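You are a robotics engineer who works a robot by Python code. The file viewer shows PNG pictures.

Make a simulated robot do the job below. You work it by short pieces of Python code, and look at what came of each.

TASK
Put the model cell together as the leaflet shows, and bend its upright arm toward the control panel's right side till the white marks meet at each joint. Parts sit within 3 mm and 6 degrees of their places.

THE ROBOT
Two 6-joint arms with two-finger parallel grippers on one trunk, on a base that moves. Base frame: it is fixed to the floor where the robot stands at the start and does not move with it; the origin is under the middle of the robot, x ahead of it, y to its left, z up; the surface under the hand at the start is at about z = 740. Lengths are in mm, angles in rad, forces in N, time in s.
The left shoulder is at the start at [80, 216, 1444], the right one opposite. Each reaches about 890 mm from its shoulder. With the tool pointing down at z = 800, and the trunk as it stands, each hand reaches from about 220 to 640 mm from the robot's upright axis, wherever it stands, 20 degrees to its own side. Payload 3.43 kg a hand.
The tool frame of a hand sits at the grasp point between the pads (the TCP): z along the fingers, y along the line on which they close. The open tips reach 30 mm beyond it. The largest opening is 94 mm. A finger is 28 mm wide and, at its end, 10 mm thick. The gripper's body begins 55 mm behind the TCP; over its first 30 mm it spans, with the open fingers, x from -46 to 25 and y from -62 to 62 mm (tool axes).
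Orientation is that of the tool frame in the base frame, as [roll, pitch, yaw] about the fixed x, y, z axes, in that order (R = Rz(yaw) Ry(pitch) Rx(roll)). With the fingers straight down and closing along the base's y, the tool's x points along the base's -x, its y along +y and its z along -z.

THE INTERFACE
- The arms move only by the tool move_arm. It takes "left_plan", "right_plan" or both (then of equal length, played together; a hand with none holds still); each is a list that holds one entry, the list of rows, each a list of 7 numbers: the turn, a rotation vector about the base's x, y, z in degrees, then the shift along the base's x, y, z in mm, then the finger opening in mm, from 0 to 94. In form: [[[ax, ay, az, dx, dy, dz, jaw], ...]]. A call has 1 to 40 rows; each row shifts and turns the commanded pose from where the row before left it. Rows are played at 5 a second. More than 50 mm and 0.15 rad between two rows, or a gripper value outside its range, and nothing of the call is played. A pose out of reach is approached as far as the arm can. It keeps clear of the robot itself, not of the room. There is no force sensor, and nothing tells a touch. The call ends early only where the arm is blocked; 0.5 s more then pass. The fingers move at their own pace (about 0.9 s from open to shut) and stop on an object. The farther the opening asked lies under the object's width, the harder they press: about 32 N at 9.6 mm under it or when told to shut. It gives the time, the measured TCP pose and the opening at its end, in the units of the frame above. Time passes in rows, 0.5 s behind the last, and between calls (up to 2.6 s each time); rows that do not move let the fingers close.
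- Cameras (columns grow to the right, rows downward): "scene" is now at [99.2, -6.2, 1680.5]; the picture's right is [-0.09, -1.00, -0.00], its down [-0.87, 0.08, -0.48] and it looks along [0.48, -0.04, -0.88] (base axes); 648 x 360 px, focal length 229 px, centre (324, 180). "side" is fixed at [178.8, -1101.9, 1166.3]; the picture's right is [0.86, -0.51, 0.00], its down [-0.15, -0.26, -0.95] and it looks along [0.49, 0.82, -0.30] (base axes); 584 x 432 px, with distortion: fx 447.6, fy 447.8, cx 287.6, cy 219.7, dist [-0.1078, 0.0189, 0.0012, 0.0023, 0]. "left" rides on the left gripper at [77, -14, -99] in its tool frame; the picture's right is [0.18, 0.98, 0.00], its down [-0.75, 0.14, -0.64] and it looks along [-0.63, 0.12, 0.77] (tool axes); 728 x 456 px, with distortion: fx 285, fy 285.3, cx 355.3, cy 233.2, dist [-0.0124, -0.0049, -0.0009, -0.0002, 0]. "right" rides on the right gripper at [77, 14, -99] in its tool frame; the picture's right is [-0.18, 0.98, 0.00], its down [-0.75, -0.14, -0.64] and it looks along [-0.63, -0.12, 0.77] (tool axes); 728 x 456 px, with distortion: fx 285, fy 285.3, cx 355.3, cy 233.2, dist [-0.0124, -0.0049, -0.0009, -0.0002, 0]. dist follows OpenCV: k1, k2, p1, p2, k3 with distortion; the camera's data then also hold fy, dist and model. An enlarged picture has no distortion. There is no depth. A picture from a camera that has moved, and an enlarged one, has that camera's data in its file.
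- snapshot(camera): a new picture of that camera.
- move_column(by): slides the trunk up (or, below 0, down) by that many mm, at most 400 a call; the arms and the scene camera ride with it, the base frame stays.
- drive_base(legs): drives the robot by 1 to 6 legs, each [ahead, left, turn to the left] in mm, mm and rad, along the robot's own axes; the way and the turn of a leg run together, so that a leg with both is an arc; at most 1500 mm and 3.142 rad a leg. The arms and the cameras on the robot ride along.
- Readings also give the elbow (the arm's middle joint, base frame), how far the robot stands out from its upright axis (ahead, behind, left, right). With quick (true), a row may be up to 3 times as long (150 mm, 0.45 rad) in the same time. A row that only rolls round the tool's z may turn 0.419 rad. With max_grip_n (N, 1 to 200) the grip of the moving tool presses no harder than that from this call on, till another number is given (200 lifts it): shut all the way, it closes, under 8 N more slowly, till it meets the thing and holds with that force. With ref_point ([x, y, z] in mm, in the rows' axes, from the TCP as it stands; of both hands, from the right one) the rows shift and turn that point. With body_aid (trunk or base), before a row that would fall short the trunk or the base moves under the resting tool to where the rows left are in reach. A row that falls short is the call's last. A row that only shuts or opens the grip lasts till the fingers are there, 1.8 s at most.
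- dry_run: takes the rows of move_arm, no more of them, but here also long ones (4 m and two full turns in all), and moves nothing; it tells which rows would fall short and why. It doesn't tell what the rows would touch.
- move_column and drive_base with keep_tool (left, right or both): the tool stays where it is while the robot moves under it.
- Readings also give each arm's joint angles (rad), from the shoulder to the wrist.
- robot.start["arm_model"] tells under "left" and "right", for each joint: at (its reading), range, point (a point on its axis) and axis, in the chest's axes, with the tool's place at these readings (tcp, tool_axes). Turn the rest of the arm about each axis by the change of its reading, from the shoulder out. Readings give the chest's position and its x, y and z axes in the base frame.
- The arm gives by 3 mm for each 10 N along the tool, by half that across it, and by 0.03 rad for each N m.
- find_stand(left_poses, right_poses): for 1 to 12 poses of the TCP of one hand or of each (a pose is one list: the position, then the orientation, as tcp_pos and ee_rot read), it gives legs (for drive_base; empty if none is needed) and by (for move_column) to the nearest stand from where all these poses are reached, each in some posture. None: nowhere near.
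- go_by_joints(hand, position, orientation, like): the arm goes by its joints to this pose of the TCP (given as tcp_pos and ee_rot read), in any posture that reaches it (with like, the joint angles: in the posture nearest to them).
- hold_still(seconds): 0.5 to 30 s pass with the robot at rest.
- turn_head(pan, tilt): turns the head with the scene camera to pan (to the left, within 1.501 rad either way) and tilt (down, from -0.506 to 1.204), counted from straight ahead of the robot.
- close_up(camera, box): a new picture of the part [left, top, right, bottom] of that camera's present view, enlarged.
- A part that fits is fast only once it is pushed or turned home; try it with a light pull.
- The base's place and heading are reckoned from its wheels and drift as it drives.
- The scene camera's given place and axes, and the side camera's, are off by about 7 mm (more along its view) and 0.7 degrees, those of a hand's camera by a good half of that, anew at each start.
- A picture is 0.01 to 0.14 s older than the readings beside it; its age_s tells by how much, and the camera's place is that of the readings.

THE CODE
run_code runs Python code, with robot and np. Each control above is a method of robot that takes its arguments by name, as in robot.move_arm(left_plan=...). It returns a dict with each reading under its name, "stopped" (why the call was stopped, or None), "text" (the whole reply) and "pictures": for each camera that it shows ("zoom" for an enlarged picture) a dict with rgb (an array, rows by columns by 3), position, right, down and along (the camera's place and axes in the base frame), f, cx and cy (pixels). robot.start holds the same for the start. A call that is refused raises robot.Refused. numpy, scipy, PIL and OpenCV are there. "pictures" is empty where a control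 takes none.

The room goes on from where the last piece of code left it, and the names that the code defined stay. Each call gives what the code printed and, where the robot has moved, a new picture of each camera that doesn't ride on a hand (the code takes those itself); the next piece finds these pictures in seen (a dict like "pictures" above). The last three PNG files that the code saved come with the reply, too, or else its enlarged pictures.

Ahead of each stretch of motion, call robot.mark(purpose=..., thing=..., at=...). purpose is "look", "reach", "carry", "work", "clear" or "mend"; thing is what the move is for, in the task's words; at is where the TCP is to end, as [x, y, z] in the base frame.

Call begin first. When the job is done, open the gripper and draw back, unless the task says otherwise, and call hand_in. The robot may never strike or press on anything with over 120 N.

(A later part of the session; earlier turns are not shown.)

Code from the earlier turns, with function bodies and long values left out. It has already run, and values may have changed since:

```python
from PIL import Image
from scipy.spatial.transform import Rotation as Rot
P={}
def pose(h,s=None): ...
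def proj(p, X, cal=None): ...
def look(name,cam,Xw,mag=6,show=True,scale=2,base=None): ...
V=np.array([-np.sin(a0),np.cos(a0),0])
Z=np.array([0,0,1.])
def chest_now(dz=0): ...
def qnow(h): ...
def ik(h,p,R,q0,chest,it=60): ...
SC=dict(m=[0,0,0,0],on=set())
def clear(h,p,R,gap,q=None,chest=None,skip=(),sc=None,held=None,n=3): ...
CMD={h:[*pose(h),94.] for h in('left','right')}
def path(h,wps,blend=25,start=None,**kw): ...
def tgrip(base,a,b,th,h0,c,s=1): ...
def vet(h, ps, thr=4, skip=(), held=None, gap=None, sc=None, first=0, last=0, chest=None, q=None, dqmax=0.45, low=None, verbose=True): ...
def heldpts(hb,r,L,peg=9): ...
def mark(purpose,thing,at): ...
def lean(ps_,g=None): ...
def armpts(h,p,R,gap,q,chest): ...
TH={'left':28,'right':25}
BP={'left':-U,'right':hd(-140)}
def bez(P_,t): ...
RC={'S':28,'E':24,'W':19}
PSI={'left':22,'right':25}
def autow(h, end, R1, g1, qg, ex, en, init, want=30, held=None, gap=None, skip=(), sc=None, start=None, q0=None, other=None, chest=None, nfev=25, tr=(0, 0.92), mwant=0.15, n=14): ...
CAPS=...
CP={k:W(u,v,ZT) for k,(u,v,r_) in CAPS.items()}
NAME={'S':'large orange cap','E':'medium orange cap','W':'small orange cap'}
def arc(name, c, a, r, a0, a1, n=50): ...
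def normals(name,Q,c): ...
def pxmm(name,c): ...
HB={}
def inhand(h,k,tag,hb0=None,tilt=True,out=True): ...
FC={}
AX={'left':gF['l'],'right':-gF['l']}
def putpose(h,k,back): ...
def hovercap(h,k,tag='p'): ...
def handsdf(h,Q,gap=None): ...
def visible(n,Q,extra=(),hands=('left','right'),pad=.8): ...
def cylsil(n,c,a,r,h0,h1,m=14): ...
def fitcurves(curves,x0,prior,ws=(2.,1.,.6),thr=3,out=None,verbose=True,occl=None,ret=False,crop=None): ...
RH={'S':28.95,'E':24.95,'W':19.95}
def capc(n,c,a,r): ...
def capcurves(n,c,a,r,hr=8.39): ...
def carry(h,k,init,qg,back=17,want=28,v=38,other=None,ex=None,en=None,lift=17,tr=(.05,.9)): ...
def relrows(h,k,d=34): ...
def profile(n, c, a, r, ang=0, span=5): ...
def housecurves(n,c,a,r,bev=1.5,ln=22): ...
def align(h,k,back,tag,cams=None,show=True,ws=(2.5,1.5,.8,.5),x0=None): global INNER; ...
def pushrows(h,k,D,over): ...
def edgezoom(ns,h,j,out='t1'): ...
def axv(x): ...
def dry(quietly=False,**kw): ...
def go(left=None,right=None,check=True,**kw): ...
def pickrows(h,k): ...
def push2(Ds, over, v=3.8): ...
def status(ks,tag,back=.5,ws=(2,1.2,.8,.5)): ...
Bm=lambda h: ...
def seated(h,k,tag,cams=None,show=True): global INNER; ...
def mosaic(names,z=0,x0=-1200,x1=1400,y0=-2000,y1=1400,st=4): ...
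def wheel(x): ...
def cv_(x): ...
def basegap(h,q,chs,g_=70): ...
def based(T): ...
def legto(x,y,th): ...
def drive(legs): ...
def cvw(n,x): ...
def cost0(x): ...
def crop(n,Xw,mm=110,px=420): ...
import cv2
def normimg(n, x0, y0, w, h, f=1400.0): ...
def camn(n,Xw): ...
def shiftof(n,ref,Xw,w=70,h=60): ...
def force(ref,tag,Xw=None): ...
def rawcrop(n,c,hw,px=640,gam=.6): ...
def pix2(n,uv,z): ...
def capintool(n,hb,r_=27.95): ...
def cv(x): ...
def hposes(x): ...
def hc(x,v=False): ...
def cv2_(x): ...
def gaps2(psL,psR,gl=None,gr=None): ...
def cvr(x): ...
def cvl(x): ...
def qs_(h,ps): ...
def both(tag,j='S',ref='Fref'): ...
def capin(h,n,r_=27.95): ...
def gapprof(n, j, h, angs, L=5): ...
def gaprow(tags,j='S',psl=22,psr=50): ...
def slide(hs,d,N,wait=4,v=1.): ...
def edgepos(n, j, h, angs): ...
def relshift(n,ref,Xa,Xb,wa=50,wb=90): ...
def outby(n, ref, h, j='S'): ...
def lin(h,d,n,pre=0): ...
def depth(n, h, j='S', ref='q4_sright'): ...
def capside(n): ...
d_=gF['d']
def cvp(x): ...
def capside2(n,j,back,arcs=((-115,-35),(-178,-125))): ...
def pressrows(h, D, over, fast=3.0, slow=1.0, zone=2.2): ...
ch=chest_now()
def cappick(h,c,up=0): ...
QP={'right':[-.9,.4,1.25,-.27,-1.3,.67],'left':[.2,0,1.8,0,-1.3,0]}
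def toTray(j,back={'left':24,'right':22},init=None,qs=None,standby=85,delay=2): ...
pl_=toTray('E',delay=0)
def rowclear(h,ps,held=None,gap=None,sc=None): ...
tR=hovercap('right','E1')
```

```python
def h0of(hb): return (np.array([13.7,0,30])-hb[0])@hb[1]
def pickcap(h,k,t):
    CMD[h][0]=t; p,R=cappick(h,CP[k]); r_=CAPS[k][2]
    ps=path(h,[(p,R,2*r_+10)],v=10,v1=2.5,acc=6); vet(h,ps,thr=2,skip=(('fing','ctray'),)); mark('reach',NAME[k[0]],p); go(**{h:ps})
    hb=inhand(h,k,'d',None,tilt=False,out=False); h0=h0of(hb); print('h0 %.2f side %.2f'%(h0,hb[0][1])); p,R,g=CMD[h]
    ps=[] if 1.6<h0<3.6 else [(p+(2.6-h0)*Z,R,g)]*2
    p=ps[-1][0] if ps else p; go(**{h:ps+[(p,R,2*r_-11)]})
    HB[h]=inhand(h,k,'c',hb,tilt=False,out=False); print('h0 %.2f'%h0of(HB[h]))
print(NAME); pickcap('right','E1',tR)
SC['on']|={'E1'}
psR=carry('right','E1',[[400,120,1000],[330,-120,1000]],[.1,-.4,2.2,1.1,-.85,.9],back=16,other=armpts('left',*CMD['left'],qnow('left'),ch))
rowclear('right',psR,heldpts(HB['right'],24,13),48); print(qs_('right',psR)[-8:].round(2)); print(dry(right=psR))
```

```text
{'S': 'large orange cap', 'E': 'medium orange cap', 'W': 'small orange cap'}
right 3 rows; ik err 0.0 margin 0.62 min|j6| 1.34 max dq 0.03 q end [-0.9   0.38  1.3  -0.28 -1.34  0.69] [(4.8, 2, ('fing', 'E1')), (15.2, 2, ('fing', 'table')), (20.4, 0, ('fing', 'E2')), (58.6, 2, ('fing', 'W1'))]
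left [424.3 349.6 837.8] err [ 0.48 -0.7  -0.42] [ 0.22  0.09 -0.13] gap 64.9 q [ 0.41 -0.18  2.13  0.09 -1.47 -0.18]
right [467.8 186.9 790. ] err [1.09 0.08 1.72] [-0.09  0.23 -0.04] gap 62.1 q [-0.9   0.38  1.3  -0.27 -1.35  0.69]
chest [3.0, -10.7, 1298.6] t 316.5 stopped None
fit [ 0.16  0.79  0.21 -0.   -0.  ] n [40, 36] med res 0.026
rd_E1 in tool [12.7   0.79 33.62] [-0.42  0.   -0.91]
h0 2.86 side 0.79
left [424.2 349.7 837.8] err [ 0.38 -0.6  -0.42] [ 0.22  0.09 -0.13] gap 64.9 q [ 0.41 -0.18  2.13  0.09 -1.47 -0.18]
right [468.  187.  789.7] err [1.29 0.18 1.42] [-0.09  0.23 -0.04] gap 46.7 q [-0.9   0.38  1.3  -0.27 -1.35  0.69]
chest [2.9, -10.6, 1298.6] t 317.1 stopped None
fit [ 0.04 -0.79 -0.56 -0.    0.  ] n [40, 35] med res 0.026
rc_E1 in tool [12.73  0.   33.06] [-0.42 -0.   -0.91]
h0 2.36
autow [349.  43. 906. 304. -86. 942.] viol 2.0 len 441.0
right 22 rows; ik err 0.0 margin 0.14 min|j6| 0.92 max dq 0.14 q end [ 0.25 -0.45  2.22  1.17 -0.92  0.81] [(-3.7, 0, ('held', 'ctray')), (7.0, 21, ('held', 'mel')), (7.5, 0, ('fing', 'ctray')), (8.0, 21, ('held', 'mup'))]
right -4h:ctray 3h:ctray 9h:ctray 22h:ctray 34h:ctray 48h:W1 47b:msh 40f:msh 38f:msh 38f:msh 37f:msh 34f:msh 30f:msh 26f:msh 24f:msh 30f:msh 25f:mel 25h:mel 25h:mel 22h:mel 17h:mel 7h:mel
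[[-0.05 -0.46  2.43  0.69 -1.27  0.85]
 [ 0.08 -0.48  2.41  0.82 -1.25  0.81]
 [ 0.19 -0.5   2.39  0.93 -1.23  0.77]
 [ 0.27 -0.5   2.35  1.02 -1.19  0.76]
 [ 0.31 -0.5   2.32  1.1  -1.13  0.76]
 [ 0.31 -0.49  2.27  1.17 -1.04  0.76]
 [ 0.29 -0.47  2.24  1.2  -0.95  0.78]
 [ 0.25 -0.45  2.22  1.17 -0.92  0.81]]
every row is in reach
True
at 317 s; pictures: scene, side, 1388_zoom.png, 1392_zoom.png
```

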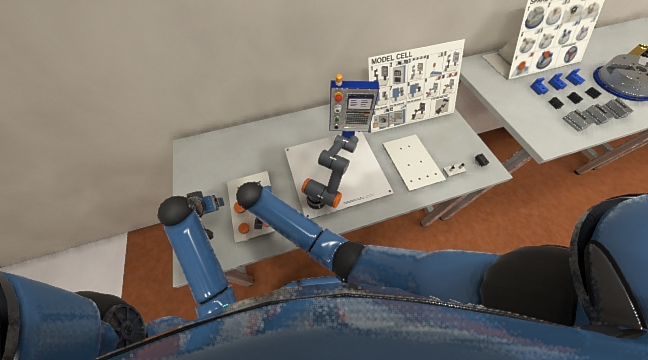

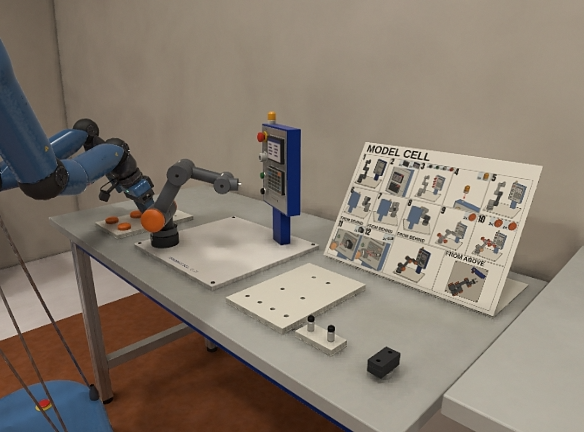

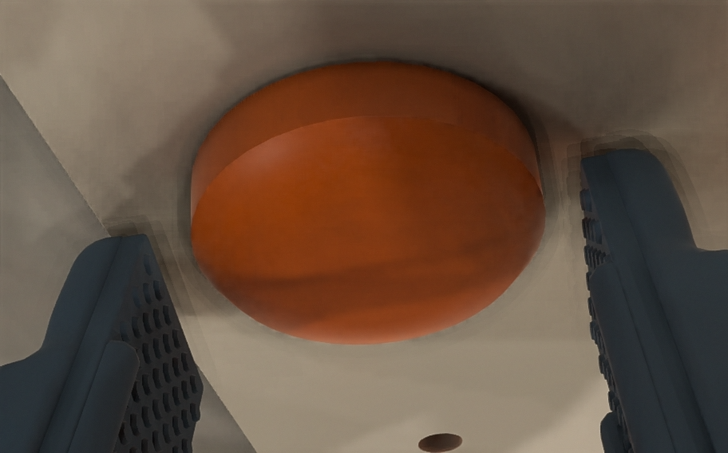

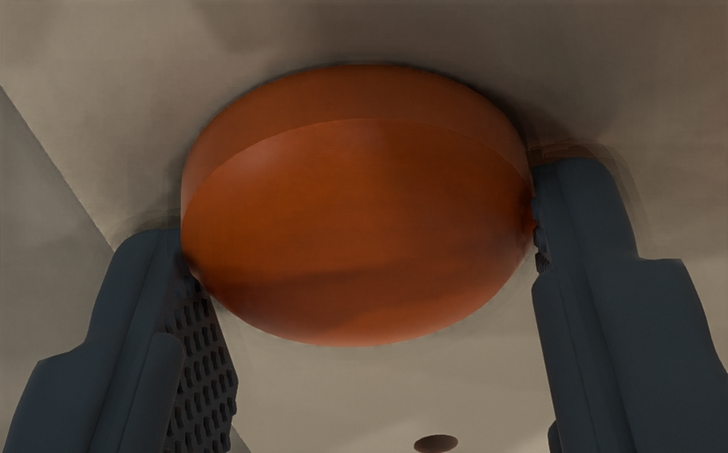

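```python
PSI['right']=36
psR=carry('right','E1',[[349,43,906],[304,-86,942]],[.1,-.4,2.2,1.1,-.85,.9],back=16,want=30,other=armpts('left',*CMD['left'],qnow('left'),ch))
rowclear('right',psR,heldpts(HB['right'],24,13),48); print(qs_('right',psR)[-6:,:2].round(2).tolist())
def leftHover(k,delay=7):
    h='left'; p,R,g=CMD[h]; pe,Re=cappick(h,CP[k],22); w=[(bez([p,p-40*V+5*Z,pe+28*Z,pe],t),Re,g) for t in np.linspace(0,1,9)[1:]]
    ps=[(p,R,g)]*delay+path(h,w,blend=10,v=22,v1=4); vet(h,ps,thr=8); return ps
psL=leftHover('E2'); print(gaps2(psL,psR,None,48))
mark('carry',NAME['E'],psR[-1][0]); go(left=psL,right=psR)
tL=hovercap('left','E2')
```

```text
autow [332.  44. 887. 291. -87. 922.] viol 3.0 len 448.0
right 23 rows; ik err 0.0 margin 0.14 min|j6| 1.02 max dq 0.14 q end [ 0.26 -0.42  2.25  1.09 -1.02  1.07] [(-3.7, 0, ('held', 'ctray')), (7.0, 22, ('held', 'mel')), (7.5, 0, ('fing', 'ctray')), (8.1, 22, ('held', 'mup'))]
right -4h:ctray 3h:ctray 9h:ctray 22h:ctray 32h:ctray 42h:ctray 45h:W1 46f:msh 46f:msh 47f:msh 46f:msh 44f:msh 39f:msh 33f:msh 27f:msh 26f:msh 28h:msh 29f:mel 29h:mel 28h:mel 23h:mel 17h:mel 7h:mel
[[0.18, -0.5], [0.26, -0.49], [0.31, -0.48], [0.32, -0.47], [0.3, -0.44], [0.26, -0.42]]
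left 13 rows; ik err 0.0 margin 0.42 min|j6| 1.37 max dq 0.07 q end [ 0.11 -0.21  2.06 -0.05 -1.37  0.11] [(14.6, 12, ('fing', 'E2')), (25.2, 12, ('fing', 'ctray')), (37.2, 12, ('fing', 'table')), (67.5, 12, ('fing', 'W2'))]
[46, 45, 45, 50, 58, 70, 88, 101, 109, 114, 119, 132, 158, 186, 213, 239, 264, 285, 274, 268, 266, 269, 275]
left [444.7 266.3 808. ] err [ 0.15 -1.56 -2.22] [ 0.22  0.09 -0.13] gap 64.9 q [ 0.1  -0.21  2.06 -0.06 -1.37  0.11]
right [ 443.7 -148.7  949.5] err [0.02 0.04 1.05] [ 0.08  0.   -0.  ] gap 46.3 q [ 0.26 -0.41  2.25  1.09 -1.02  1.07]
chest [2.8, -10.8, 1298.6] t 322.3 stopped None
fit [ 0.86  0.38 -0.66] n [49, 49] med res 0.051
true tool [443.58 265.79 808.17] CMD [444.55 267.86 810.22] diff [-0.97 -2.07 -2.05]
at 322 s; pictures: scene, side, f_lp_E2.png
```

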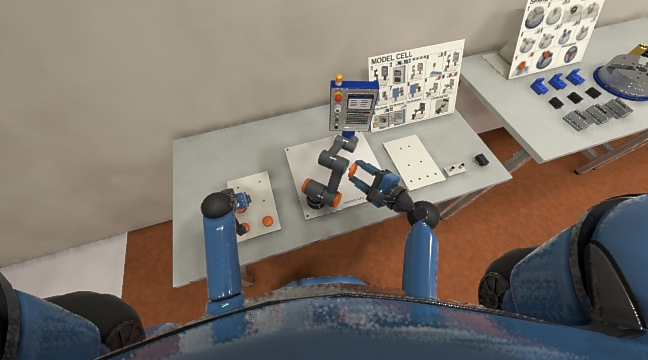

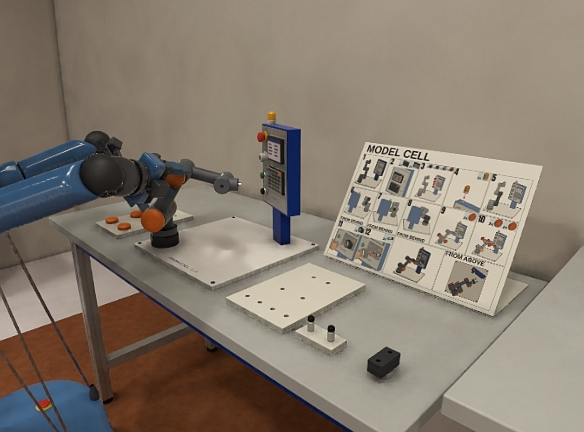

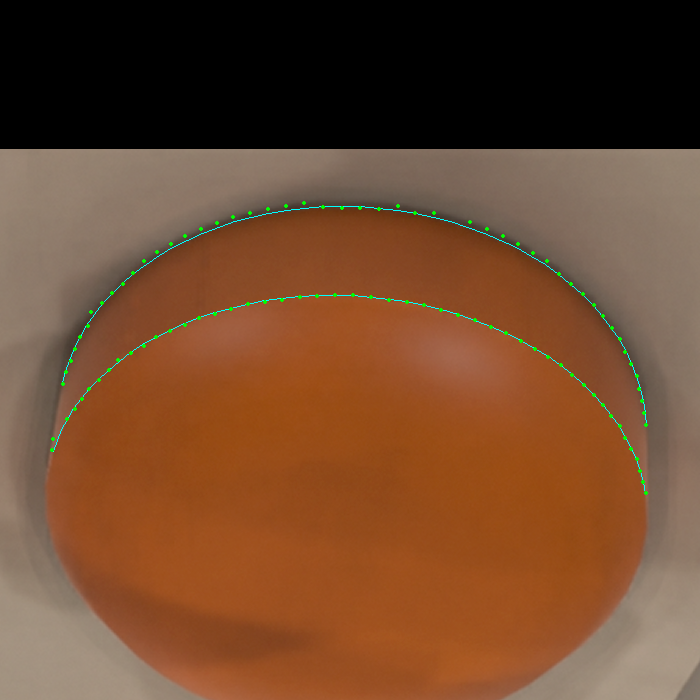

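```python
pickcap('left','E2',tL); SC['on']|={'E2'}
psL=carry('left','E2',[[470,230,900],[540,120,960]],[0,0,1.7,1.4,-1.65,.2],back=16,want=30)
rowclear('left',psL,heldpts(HB['left'],24,13),48); print(gaps2(psL,None,48,48))
mark('carry',NAME['E'],psL[-1][0]); go(left=psL)
for h,k in(('left','E2'),('right','E1')): HB[h]=inhand(h,k,'e0',HB[h],out=False); print('h0',h0of(HB[h]))
DE={h:align(h,k,16,'e0',[h,'scene'],True) for h,k in(('left','E2'),('right','E1'))}
for h in DE: print(h,np.array([d_,Z,AX[h]])@DE[h])
```

```text
left 3 rows; ik err 0.0 margin 0.52 min|j6| 1.3 max dq 0.03 q end [ 0.11 -0.21  2.   -0.05 -1.3   0.11] [(4.8, 2, ('fing', 'E2')), (15.2, 2, ('fing', 'table')), (56.8, 2, ('fing', 'W2')), (61.0, 2, ('body', 'W2'))]
left [445.5 269.1 789.4] err [0.95 1.24 1.18] [ 0.19  0.21 -0.13] gap 58.2 q [ 0.11 -0.21  2.   -0.05 -1.31  0.11]
right [ 443.5 -148.7  949.4] err [-0.18  0.04  0.95] [ 0.08  0.   -0.  ] gap 46.3 q [ 0.26 -0.41  2.25  1.09 -1.02  1.07]
chest [2.9, -10.8, 1298.6] t 323.5 stopped None
fit [ 0.84  0.04  0.06 -0.   -0.  ] n [44, 50] med res 0.046
ld_E2 in tool [13.55  0.04 33.53] [-0.47  0.   -0.88]
h0 3.05 side 0.04
left [445.6 269.1 789.6] err [1.05 1.24 1.38] [ 0.19  0.21 -0.13] gap 46.5 q [ 0.11 -0.21  2.   -0.06 -1.31  0.11]
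right [ 443.5 -148.7  949.4] err [-0.18  0.04  0.95] [ 0.08  0.   -0.  ] gap 46.3 q [ 0.26 -0.41  2.25  1.09 -1.02  1.07]
chest [2.9, -10.8, 1298.6] t 324.5 stopped None
fit [ 0.28  0.02  0.11  0.   -0.  ] n [48, 48] med res 0.059
lc_E2 in tool [13.83  0.07 33.64] [-0.47  0.   -0.88]
h0 3.28
autow [485. 196. 883. 525. 124. 916.] viol 0.0 len 324.0
left 19 rows; ik err 0.0 margin 0.2 min|j6| 1.32 max dq 0.12 q end [-0.01  0.37  1.36  1.41 -1.7   0.47] [(-4.6, 0, ('held', 'ctray')), (7.0, 18, ('held', 'mel')), (7.4, 0, ('held', 'table')), (7.5, 0, ('fing', 'ctray'))]
left -5h:ctray 2h:ctray 8h:ctray 22h:ctray 33h:ctray 45h:ctray 58h:ctray 69f:ctray 78f:ctray 88f:ctray 92h:msh 79h:msh 67h:msh 60h:msh 57f:msh 51f:msh 36h:mel 19h:mel 7h:mel
[274, 274, 275, 276, 279, 285, 292, 284, 274, 254, 234, 216, 201, 188, 176, 165, 151, 136, 123]
left [543.4  15.3 948.8] err [1.85 1.71 0.37] [-0.16  0.4  -0.01] gap 46.5 q [-0.01  0.37  1.35  1.41 -1.71  0.48]
right [ 443.4 -148.9  949.4] err [-0.28 -0.16  0.95] [ 0.08  0.   -0.  ] gap 46.3 q [ 0.26 -0.41  2.25  1.09 -1.02  1.07]
chest [2.6, -11.1, 1298.6] t 328.7 stopped None
fit [ 0.02 -0.17 -0.09  0.03 -0.46] n [50, 39] med res 0.021
le0_E2 in tool [13.84 -0.1  33.55] [-0.47  0.01 -0.88]
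h0 3.206347327968273
fit [ 0.09  0.09 -0.26 -0.16  0.15] n [50, 32] med res 0.022
re0_E1 in tool [12.82  0.09 32.8 ] [-0.42 -0.   -0.91]
h0 2.1711737601438266
fit [-1.34  1.39  3.88 -0.44 -2.48 -0.02  3.4   0.01 -3.84] n [50, 39, 10, 14, 25, 18, 35, 5, 5, 29, 14, 14, 30] med res 0.049
E2 cap offset d,z,axial [-1.34  1.39  3.88] tilt 0.8
fit [-0.55  0.59  0.15 -0.35  0.09 -0.84  1.13 -0.54 -1.16] n [50, 33, 4, 13, 15, 23, 36, 5, 0, 5, 14, 30] med res 0.028
E1 cap offset d,z,axial [-0.55  0.59  0.15] tilt 0.25
left [-1.34  1.39 19.88]
right [-0.55  0.59 16.15]
at 329 s; pictures: scene, side, f_e0E2_left.png, f_e0E1_right.png
```

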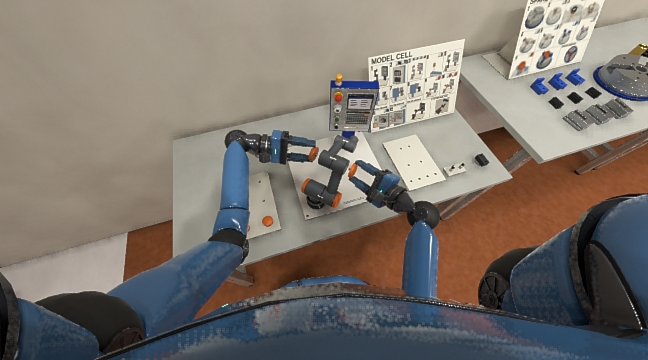

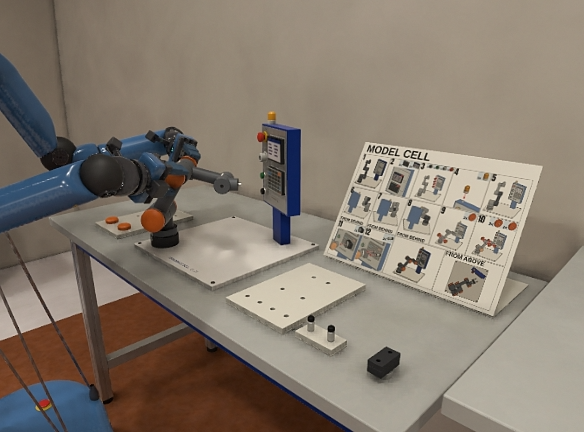

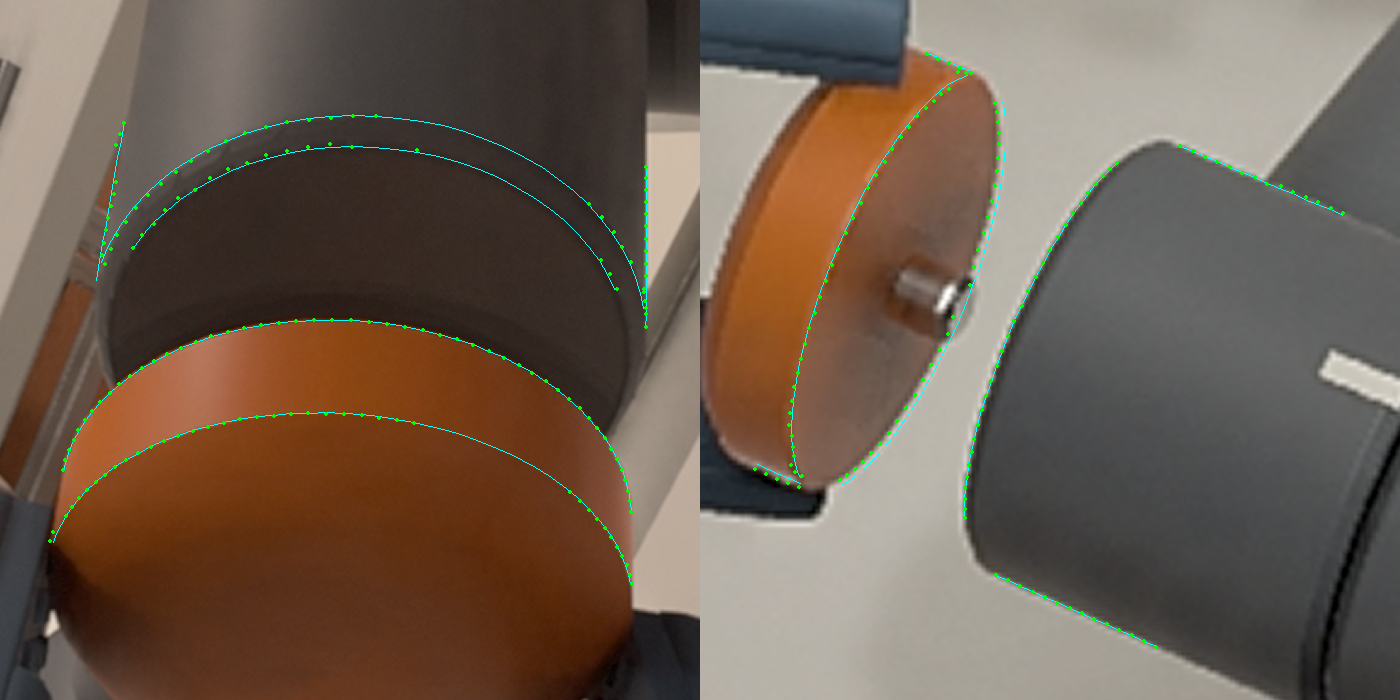

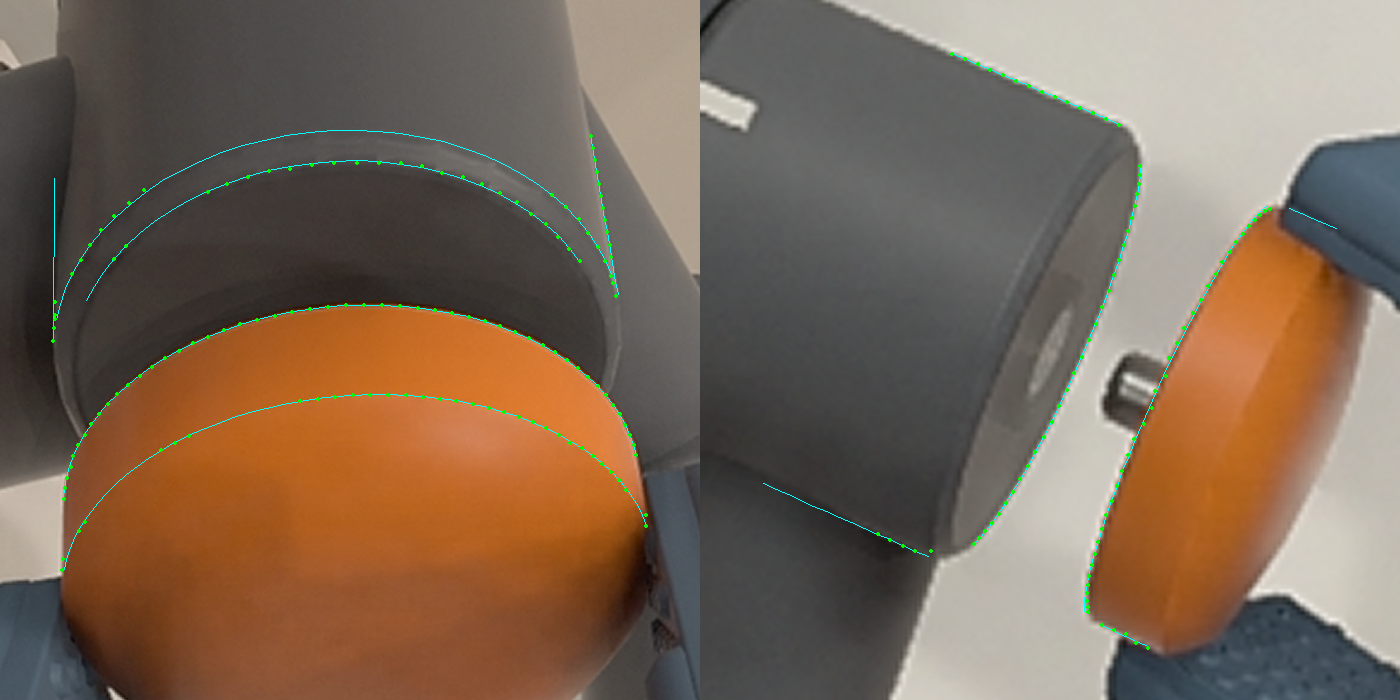

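```python
def closein(h,k,D,back=10.5):
    p,R,g=CMD[h]; t,Rm=pose(h); a=Rm@HB[h][1]; w=np.cross(a,AX[h]); R1=Rot.from_rotvec(w).as_matrix()@R
    c=p+R@HB[h][0]-(D-back*AX[h]); return path(h,[(c-R1@HB[h][0],R1,g)],v=3.5,acc=3)
KS={'left':'E2','right':'E1'}
go(**{h:closein(h,k,DE[h]) for h,k in KS.items()})
DE={h:align(h,k,10.5,'e1',[h,'scene'],True) for h,k in KS.items()}
for h in DE: print(h,np.array([d_,Z,AX[h]])@DE[h])
look('e1_side','side',FC['E','right'],6)
```

```text
left [539.9   6.6 948.6] err [2.05 1.77 1.06] [-0.36  0.28  0.13] gap 46.5 q [-0.03  0.36  1.37  1.4  -1.69  0.48]
right [ 447.5 -144.   949.1] err [0.28 0.29 1.19] [ 0.11  0.04 -0.17] gap 46.3 q [ 0.24 -0.41  2.24  1.07 -1.    1.09]
chest [3.0, -10.8, 1298.6] t 329.5 stopped None
fit [ 0.89  0.63 -0.96  1.82 -0.81 -1.03  2.83  0.01 -2.81] n [39, 38, 14, 12, 27, 22, 35, 5, 1, 3, 14, 14, 30] med res 0.063
E2 cap offset d,z,axial [ 0.89  0.63 -0.96] tilt 0.17
fit [-0.36 -0.2  -0.35 -0.13 -0.83  0.69  1.45 -0.49 -1.31] n [50, 30, 5, 13, 18, 29, 36, 5, 0, 5, 14, 29] med res 0.029
E1 cap offset d,z,axial [-0.36 -0.2  -0.35] tilt 0.17
left [0.89 0.63 9.54]
right [-0.36 -0.2  10.15]
at 330 s; pictures: scene, side, f_e1E2_left.png, f_e1E1_right.png, e1_side.png
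```

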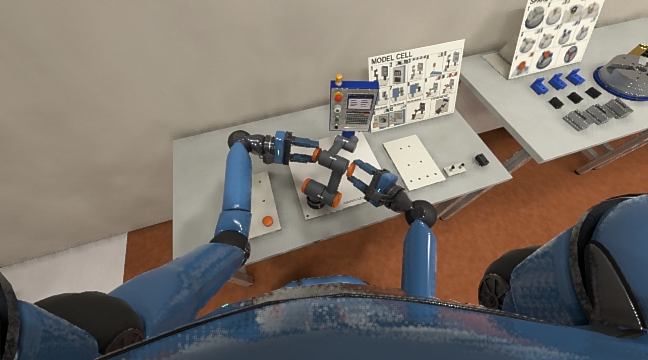

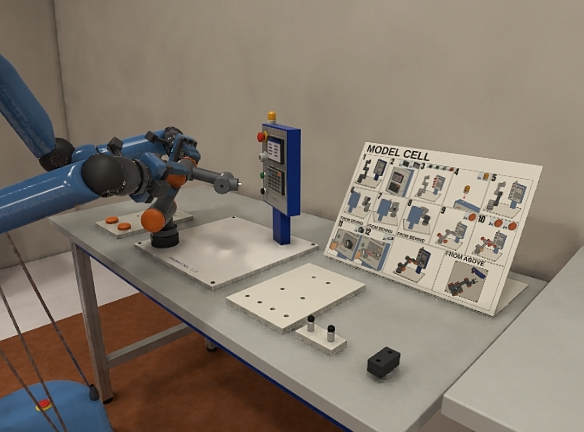

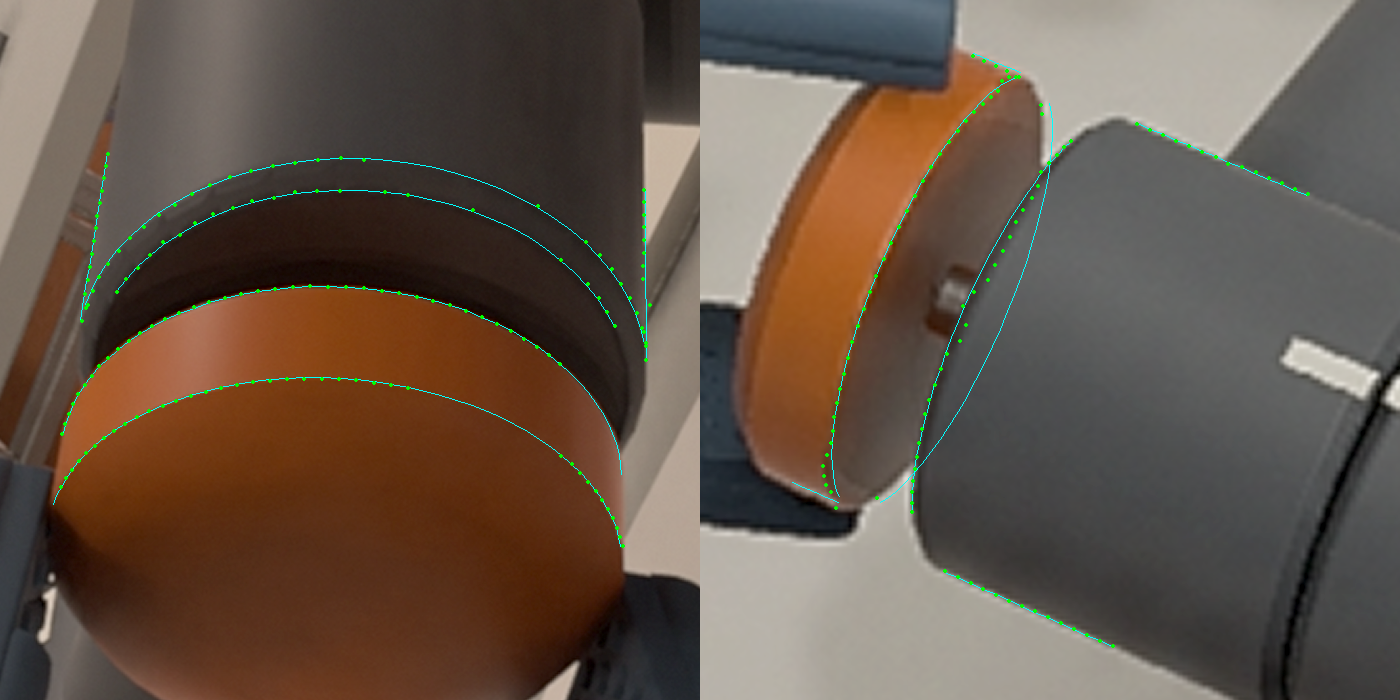

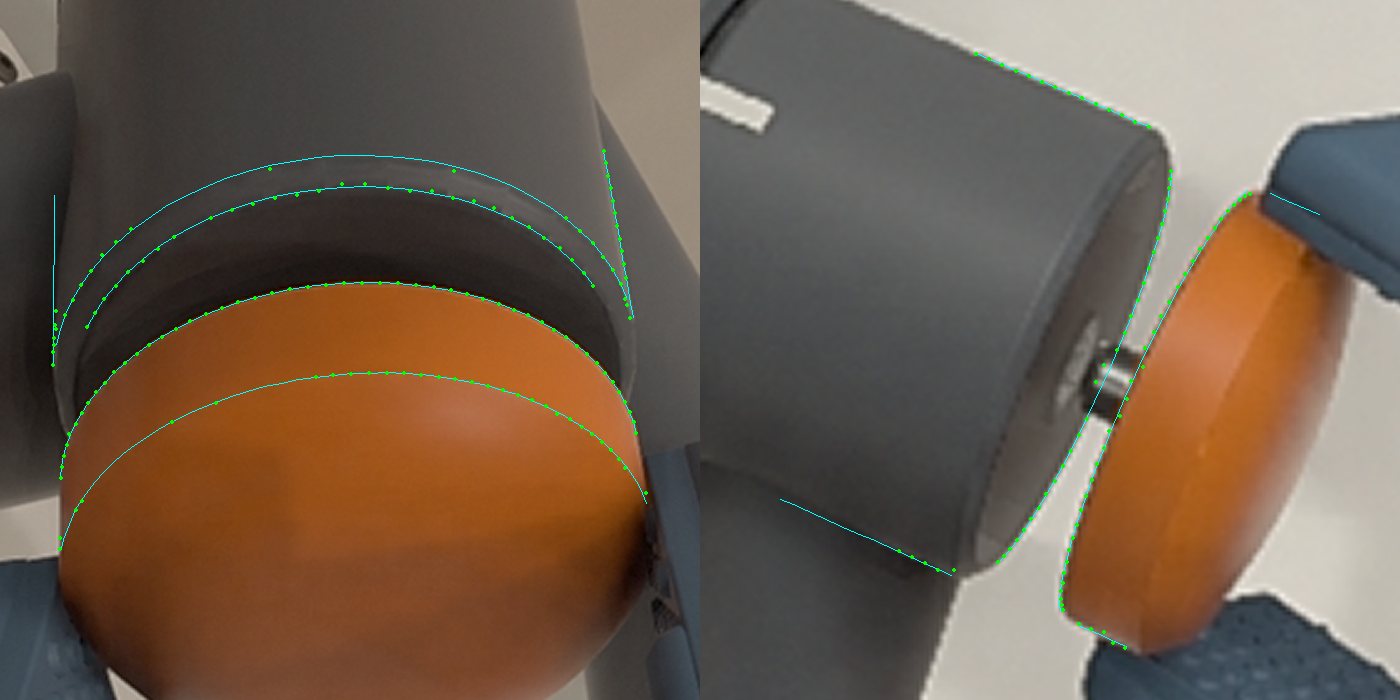

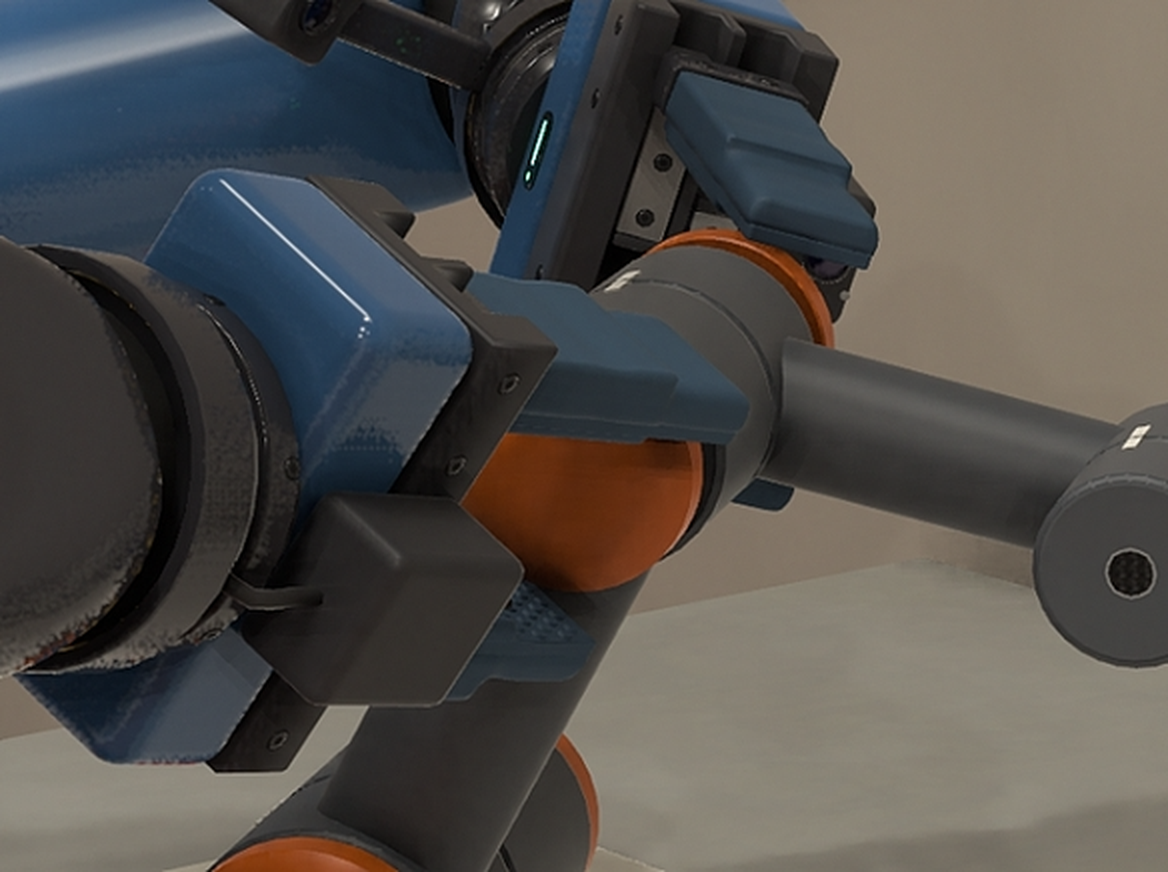

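```python
def depthj(n,h,j):
    L=np.linalg.norm(FC[j,'left']-FC[j,'right']); p=P[n]; s=np.arange(-L*.75,22,.04); pr=[]
    for a in np.r_[np.arange(25,52,3),np.arange(100,112,3)] if j!='S' else np.arange(45,80,2.5):
        uv=proj(p,FC[j,h]+RC[j]*lean(a)+s[:,None]*AX[h])/p['scale']; pr.append(cv2.remap(p['rgb'].astype(np.float32),uv[None,:,0].astype(np.float32),uv[None,:,1].astype(np.float32),cv2.INTER_CUBIC)[0])
    pr=np.median(pr,0); col=(pr[:,0]-pr[:,2])*(s>-8); g=pr.mean(1); e=s[np.argmax(col>.62*col.max())]
    k=(s<-L*.3); w=np.clip(np.median(g[k])*.8-g[k],0,None)**2; return round(float(e-(w*s[k]).sum()/w.sum()),2)
def both2(tag,j):
    for h in('left','right'): look(f'{tag}_{h}',h,FC[j,h]+5*AX[h],2.6*min(1.3,28/RC[j]),False); look(f'{tag}_s{h}','scene',FC[j,h]-15*AX[h],6,False)
    Image.fromarray(np.hstack([crop(n,FC[j,h],RH[j]*2.9,490) for n,h in((f'{tag}_left','left'),(f'{tag}_sleft','left'),(f'{tag}_sright','right'),(f'{tag}_right','right'))])).save('hist.png')
    print(tag,'depth',{h:depthj(f'{tag}_s{h}',h,j) for h in('left','right')},'lag',{h:round(float((pose(h)[0]-CMD[h][0])@AX[h]-E0[h]),2) for h in E0})
    for h in E0: capin(h,f'{tag}_{h}',RC[j]-.05)
def press2(Ds,over):
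    o={h:pressrows(h,D,over) for h,D in Ds.items()}; n=max(map(len,o.values())); return {h:[p[0]]*(n-len(p))+p for h,p in o.items()}
E0={h:(pose(h)[0]-CMD[h][0])@AX[h] for h in KS}; DE['left']=.7*d_+.6*Z+10*AX['left']
pl_=press2(DE,2.4); mark('carry',NAME['E'],pl_['right'][-1][0]); go(**pl_); both2('e2','E')
```

```text
left [535.3  -0.6 948. ] err [4.36 4.52 1.06] [-0.47  0.28  0.16] gap 46.5 q [-0.04  0.34  1.39  1.4  -1.67  0.49]
right [ 453.2 -136.3  947.9] err [-0.72 -2.27 -0.21] [ 0.13 -0.   -0.37] gap 46.5 q [ 0.19 -0.4   2.24  1.04 -0.96  1.12]
chest [3.6, -11.0, 1298.6] t 331.3 stopped None
e2 depth {'left': 42.96, 'right': 44.74} lag {'left': 3.56, 'right': 2.7}
left cap against tool d,z,out [-0.27  0.15  0.4 ]
right cap against tool d,z,out [-0.01  0.03  0.09]
at 331 s; pictures: scene, side, hist.png
```

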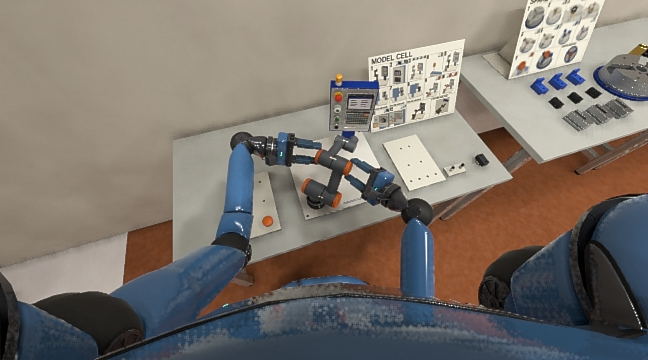

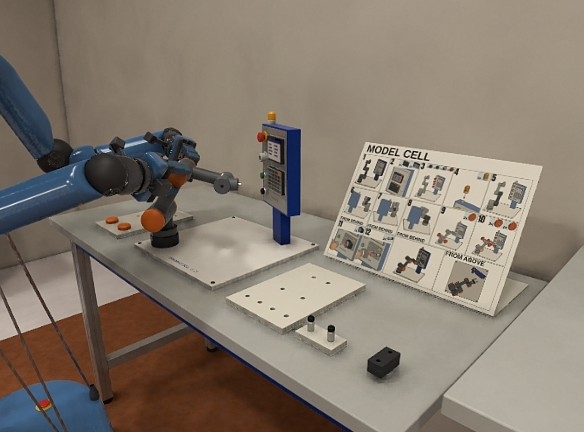

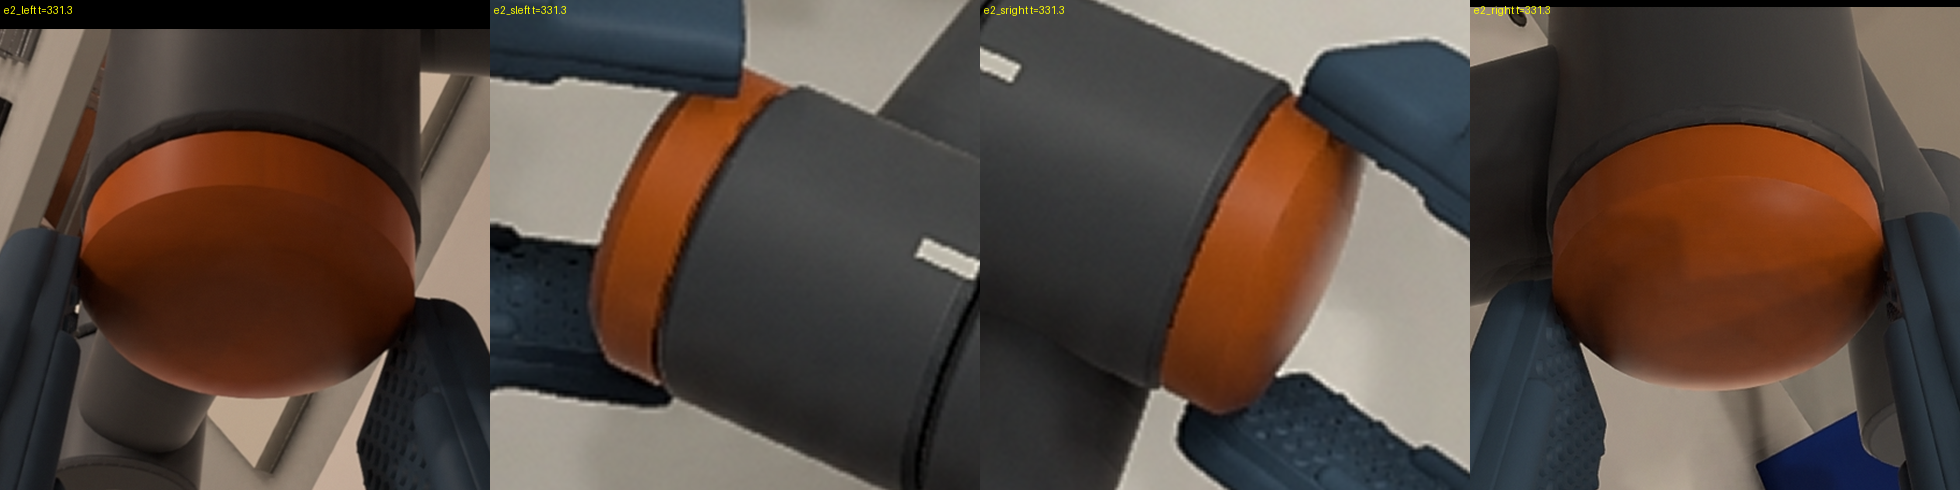

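```python
def lagof(h): return float((pose(h)[0]-CMD[h][0])@AX[h]-E0[h])
pl_={h:lin(h,lagof(h)+1.2,4) for h in KS}; mark('work',NAME['E'],pl_['right'][-1][0]); go(**pl_); both2('e3','E')
Image.fromarray(gaprow(['e2','e3'],'E',22,36)).save('hist2.png')
```

```text
left [535.5  -0.6 947.9] err [2.08 0.47 0.96] [-0.52  0.29  0.07] gap 46.5 q [-0.04  0.35  1.39  1.41 -1.68  0.48]
right [ 453.  -136.5  948.2] err [1.12 0.86 0.09] [ 0.06  0.01 -0.17] gap 46.6 q [ 0.19 -0.4   2.24  1.04 -0.97  1.12]
chest [3.3, -10.9, 1298.6] t 332.3 stopped None
e3 depth {'left': 43.11, 'right': 44.89} lag {'left': -1.1, 'right': -0.92}
left cap against tool d,z,out [-0.3   0.18  0.47]
right cap against tool d,z,out [-0.15  0.15  0.35]
at 332 s; pictures: scene, side, hist.png, hist2.png
```

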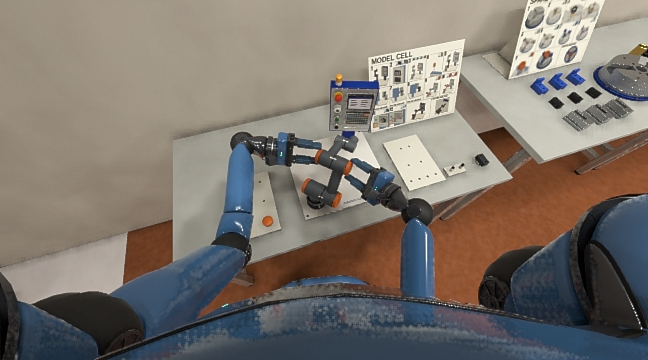

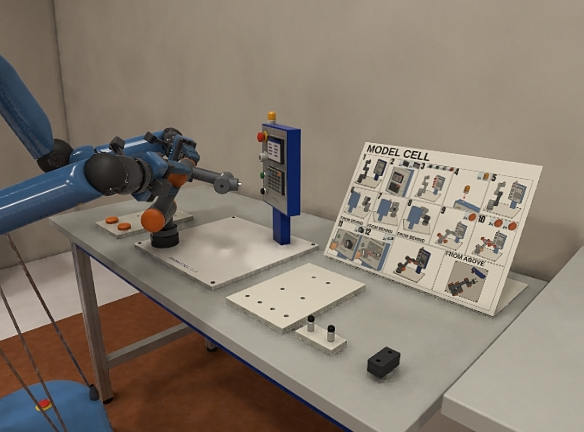

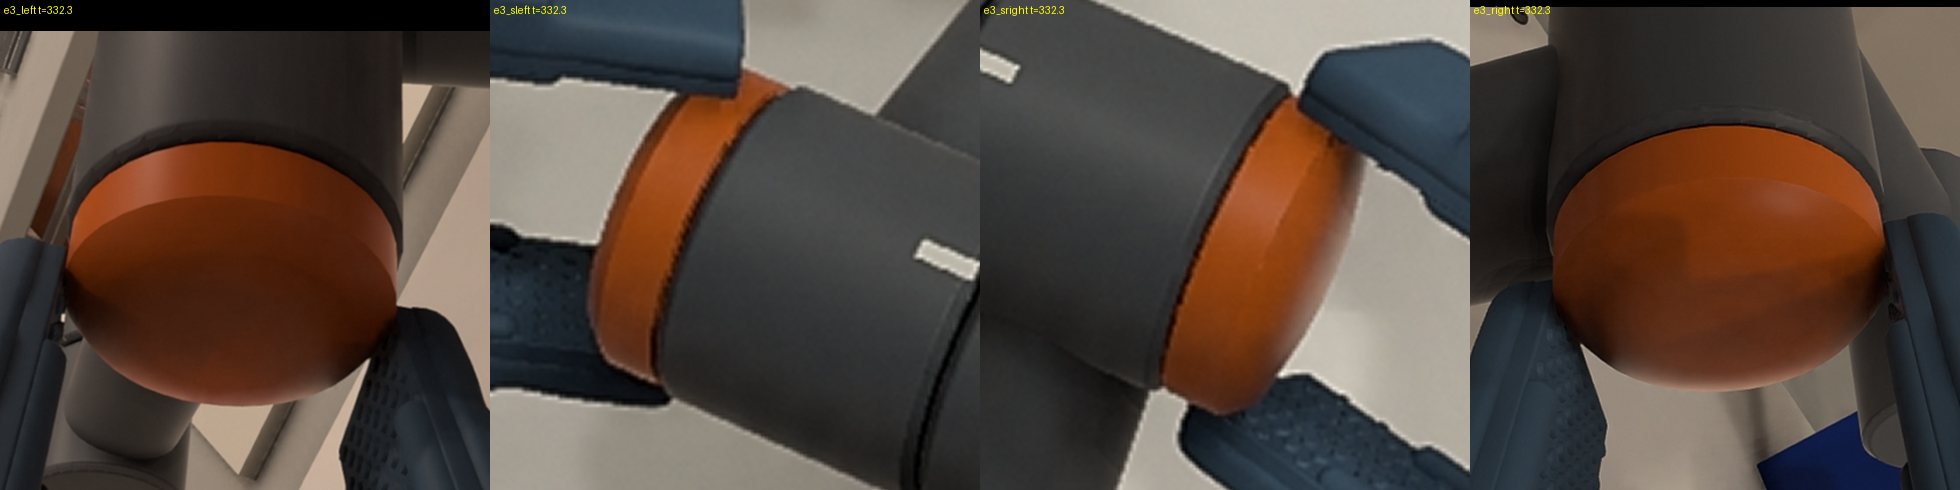

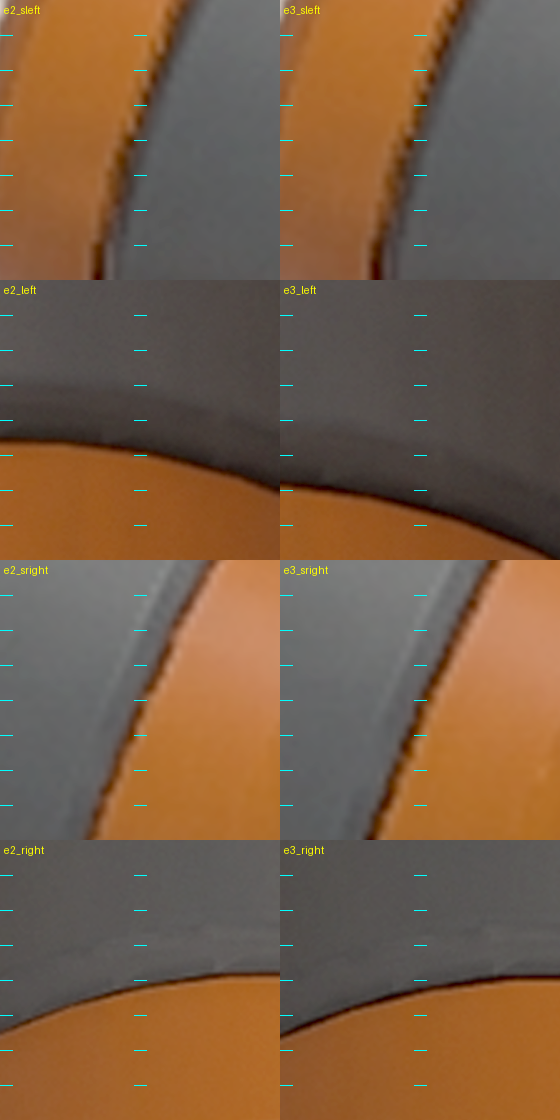

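```python
def open2(j,hs=('left','right')):
    mark('clear',NAME[j],CMD[hs[-1]][0]); go(**{h:[(CMD[h][0],CMD[h][1],2*RC[j]+10)] for h in hs})
open2('E'); both2('e4','E'); SC['on']|={'EL','ER'}
```

```text
left [535.7   0.9 947.5] err [2.28 1.97 0.56] [ 0.06 -0.19 -0.02] gap 57.5 q [-0.04  0.35  1.39  1.4  -1.68  0.48]
right [ 452.  -136.   948.4] err [0.12 1.36 0.29] [0.11 0.15 0.18] gap 57.4 q [ 0.2  -0.4   2.24  1.05 -0.98  1.11]
chest [2.9, -10.8, 1298.6] t 333.3 stopped None
e4 depth {'left': 43.21, 'right': 45.07} lag {'left': 0.29, 'right': -0.83}
left cap against tool d,z,out [ 0.07  0.5  -0.41]
right cap against tool d,z,out [ 0.92  0.35 -0.65]
at 333 s; pictures: scene, side, hist.png
```

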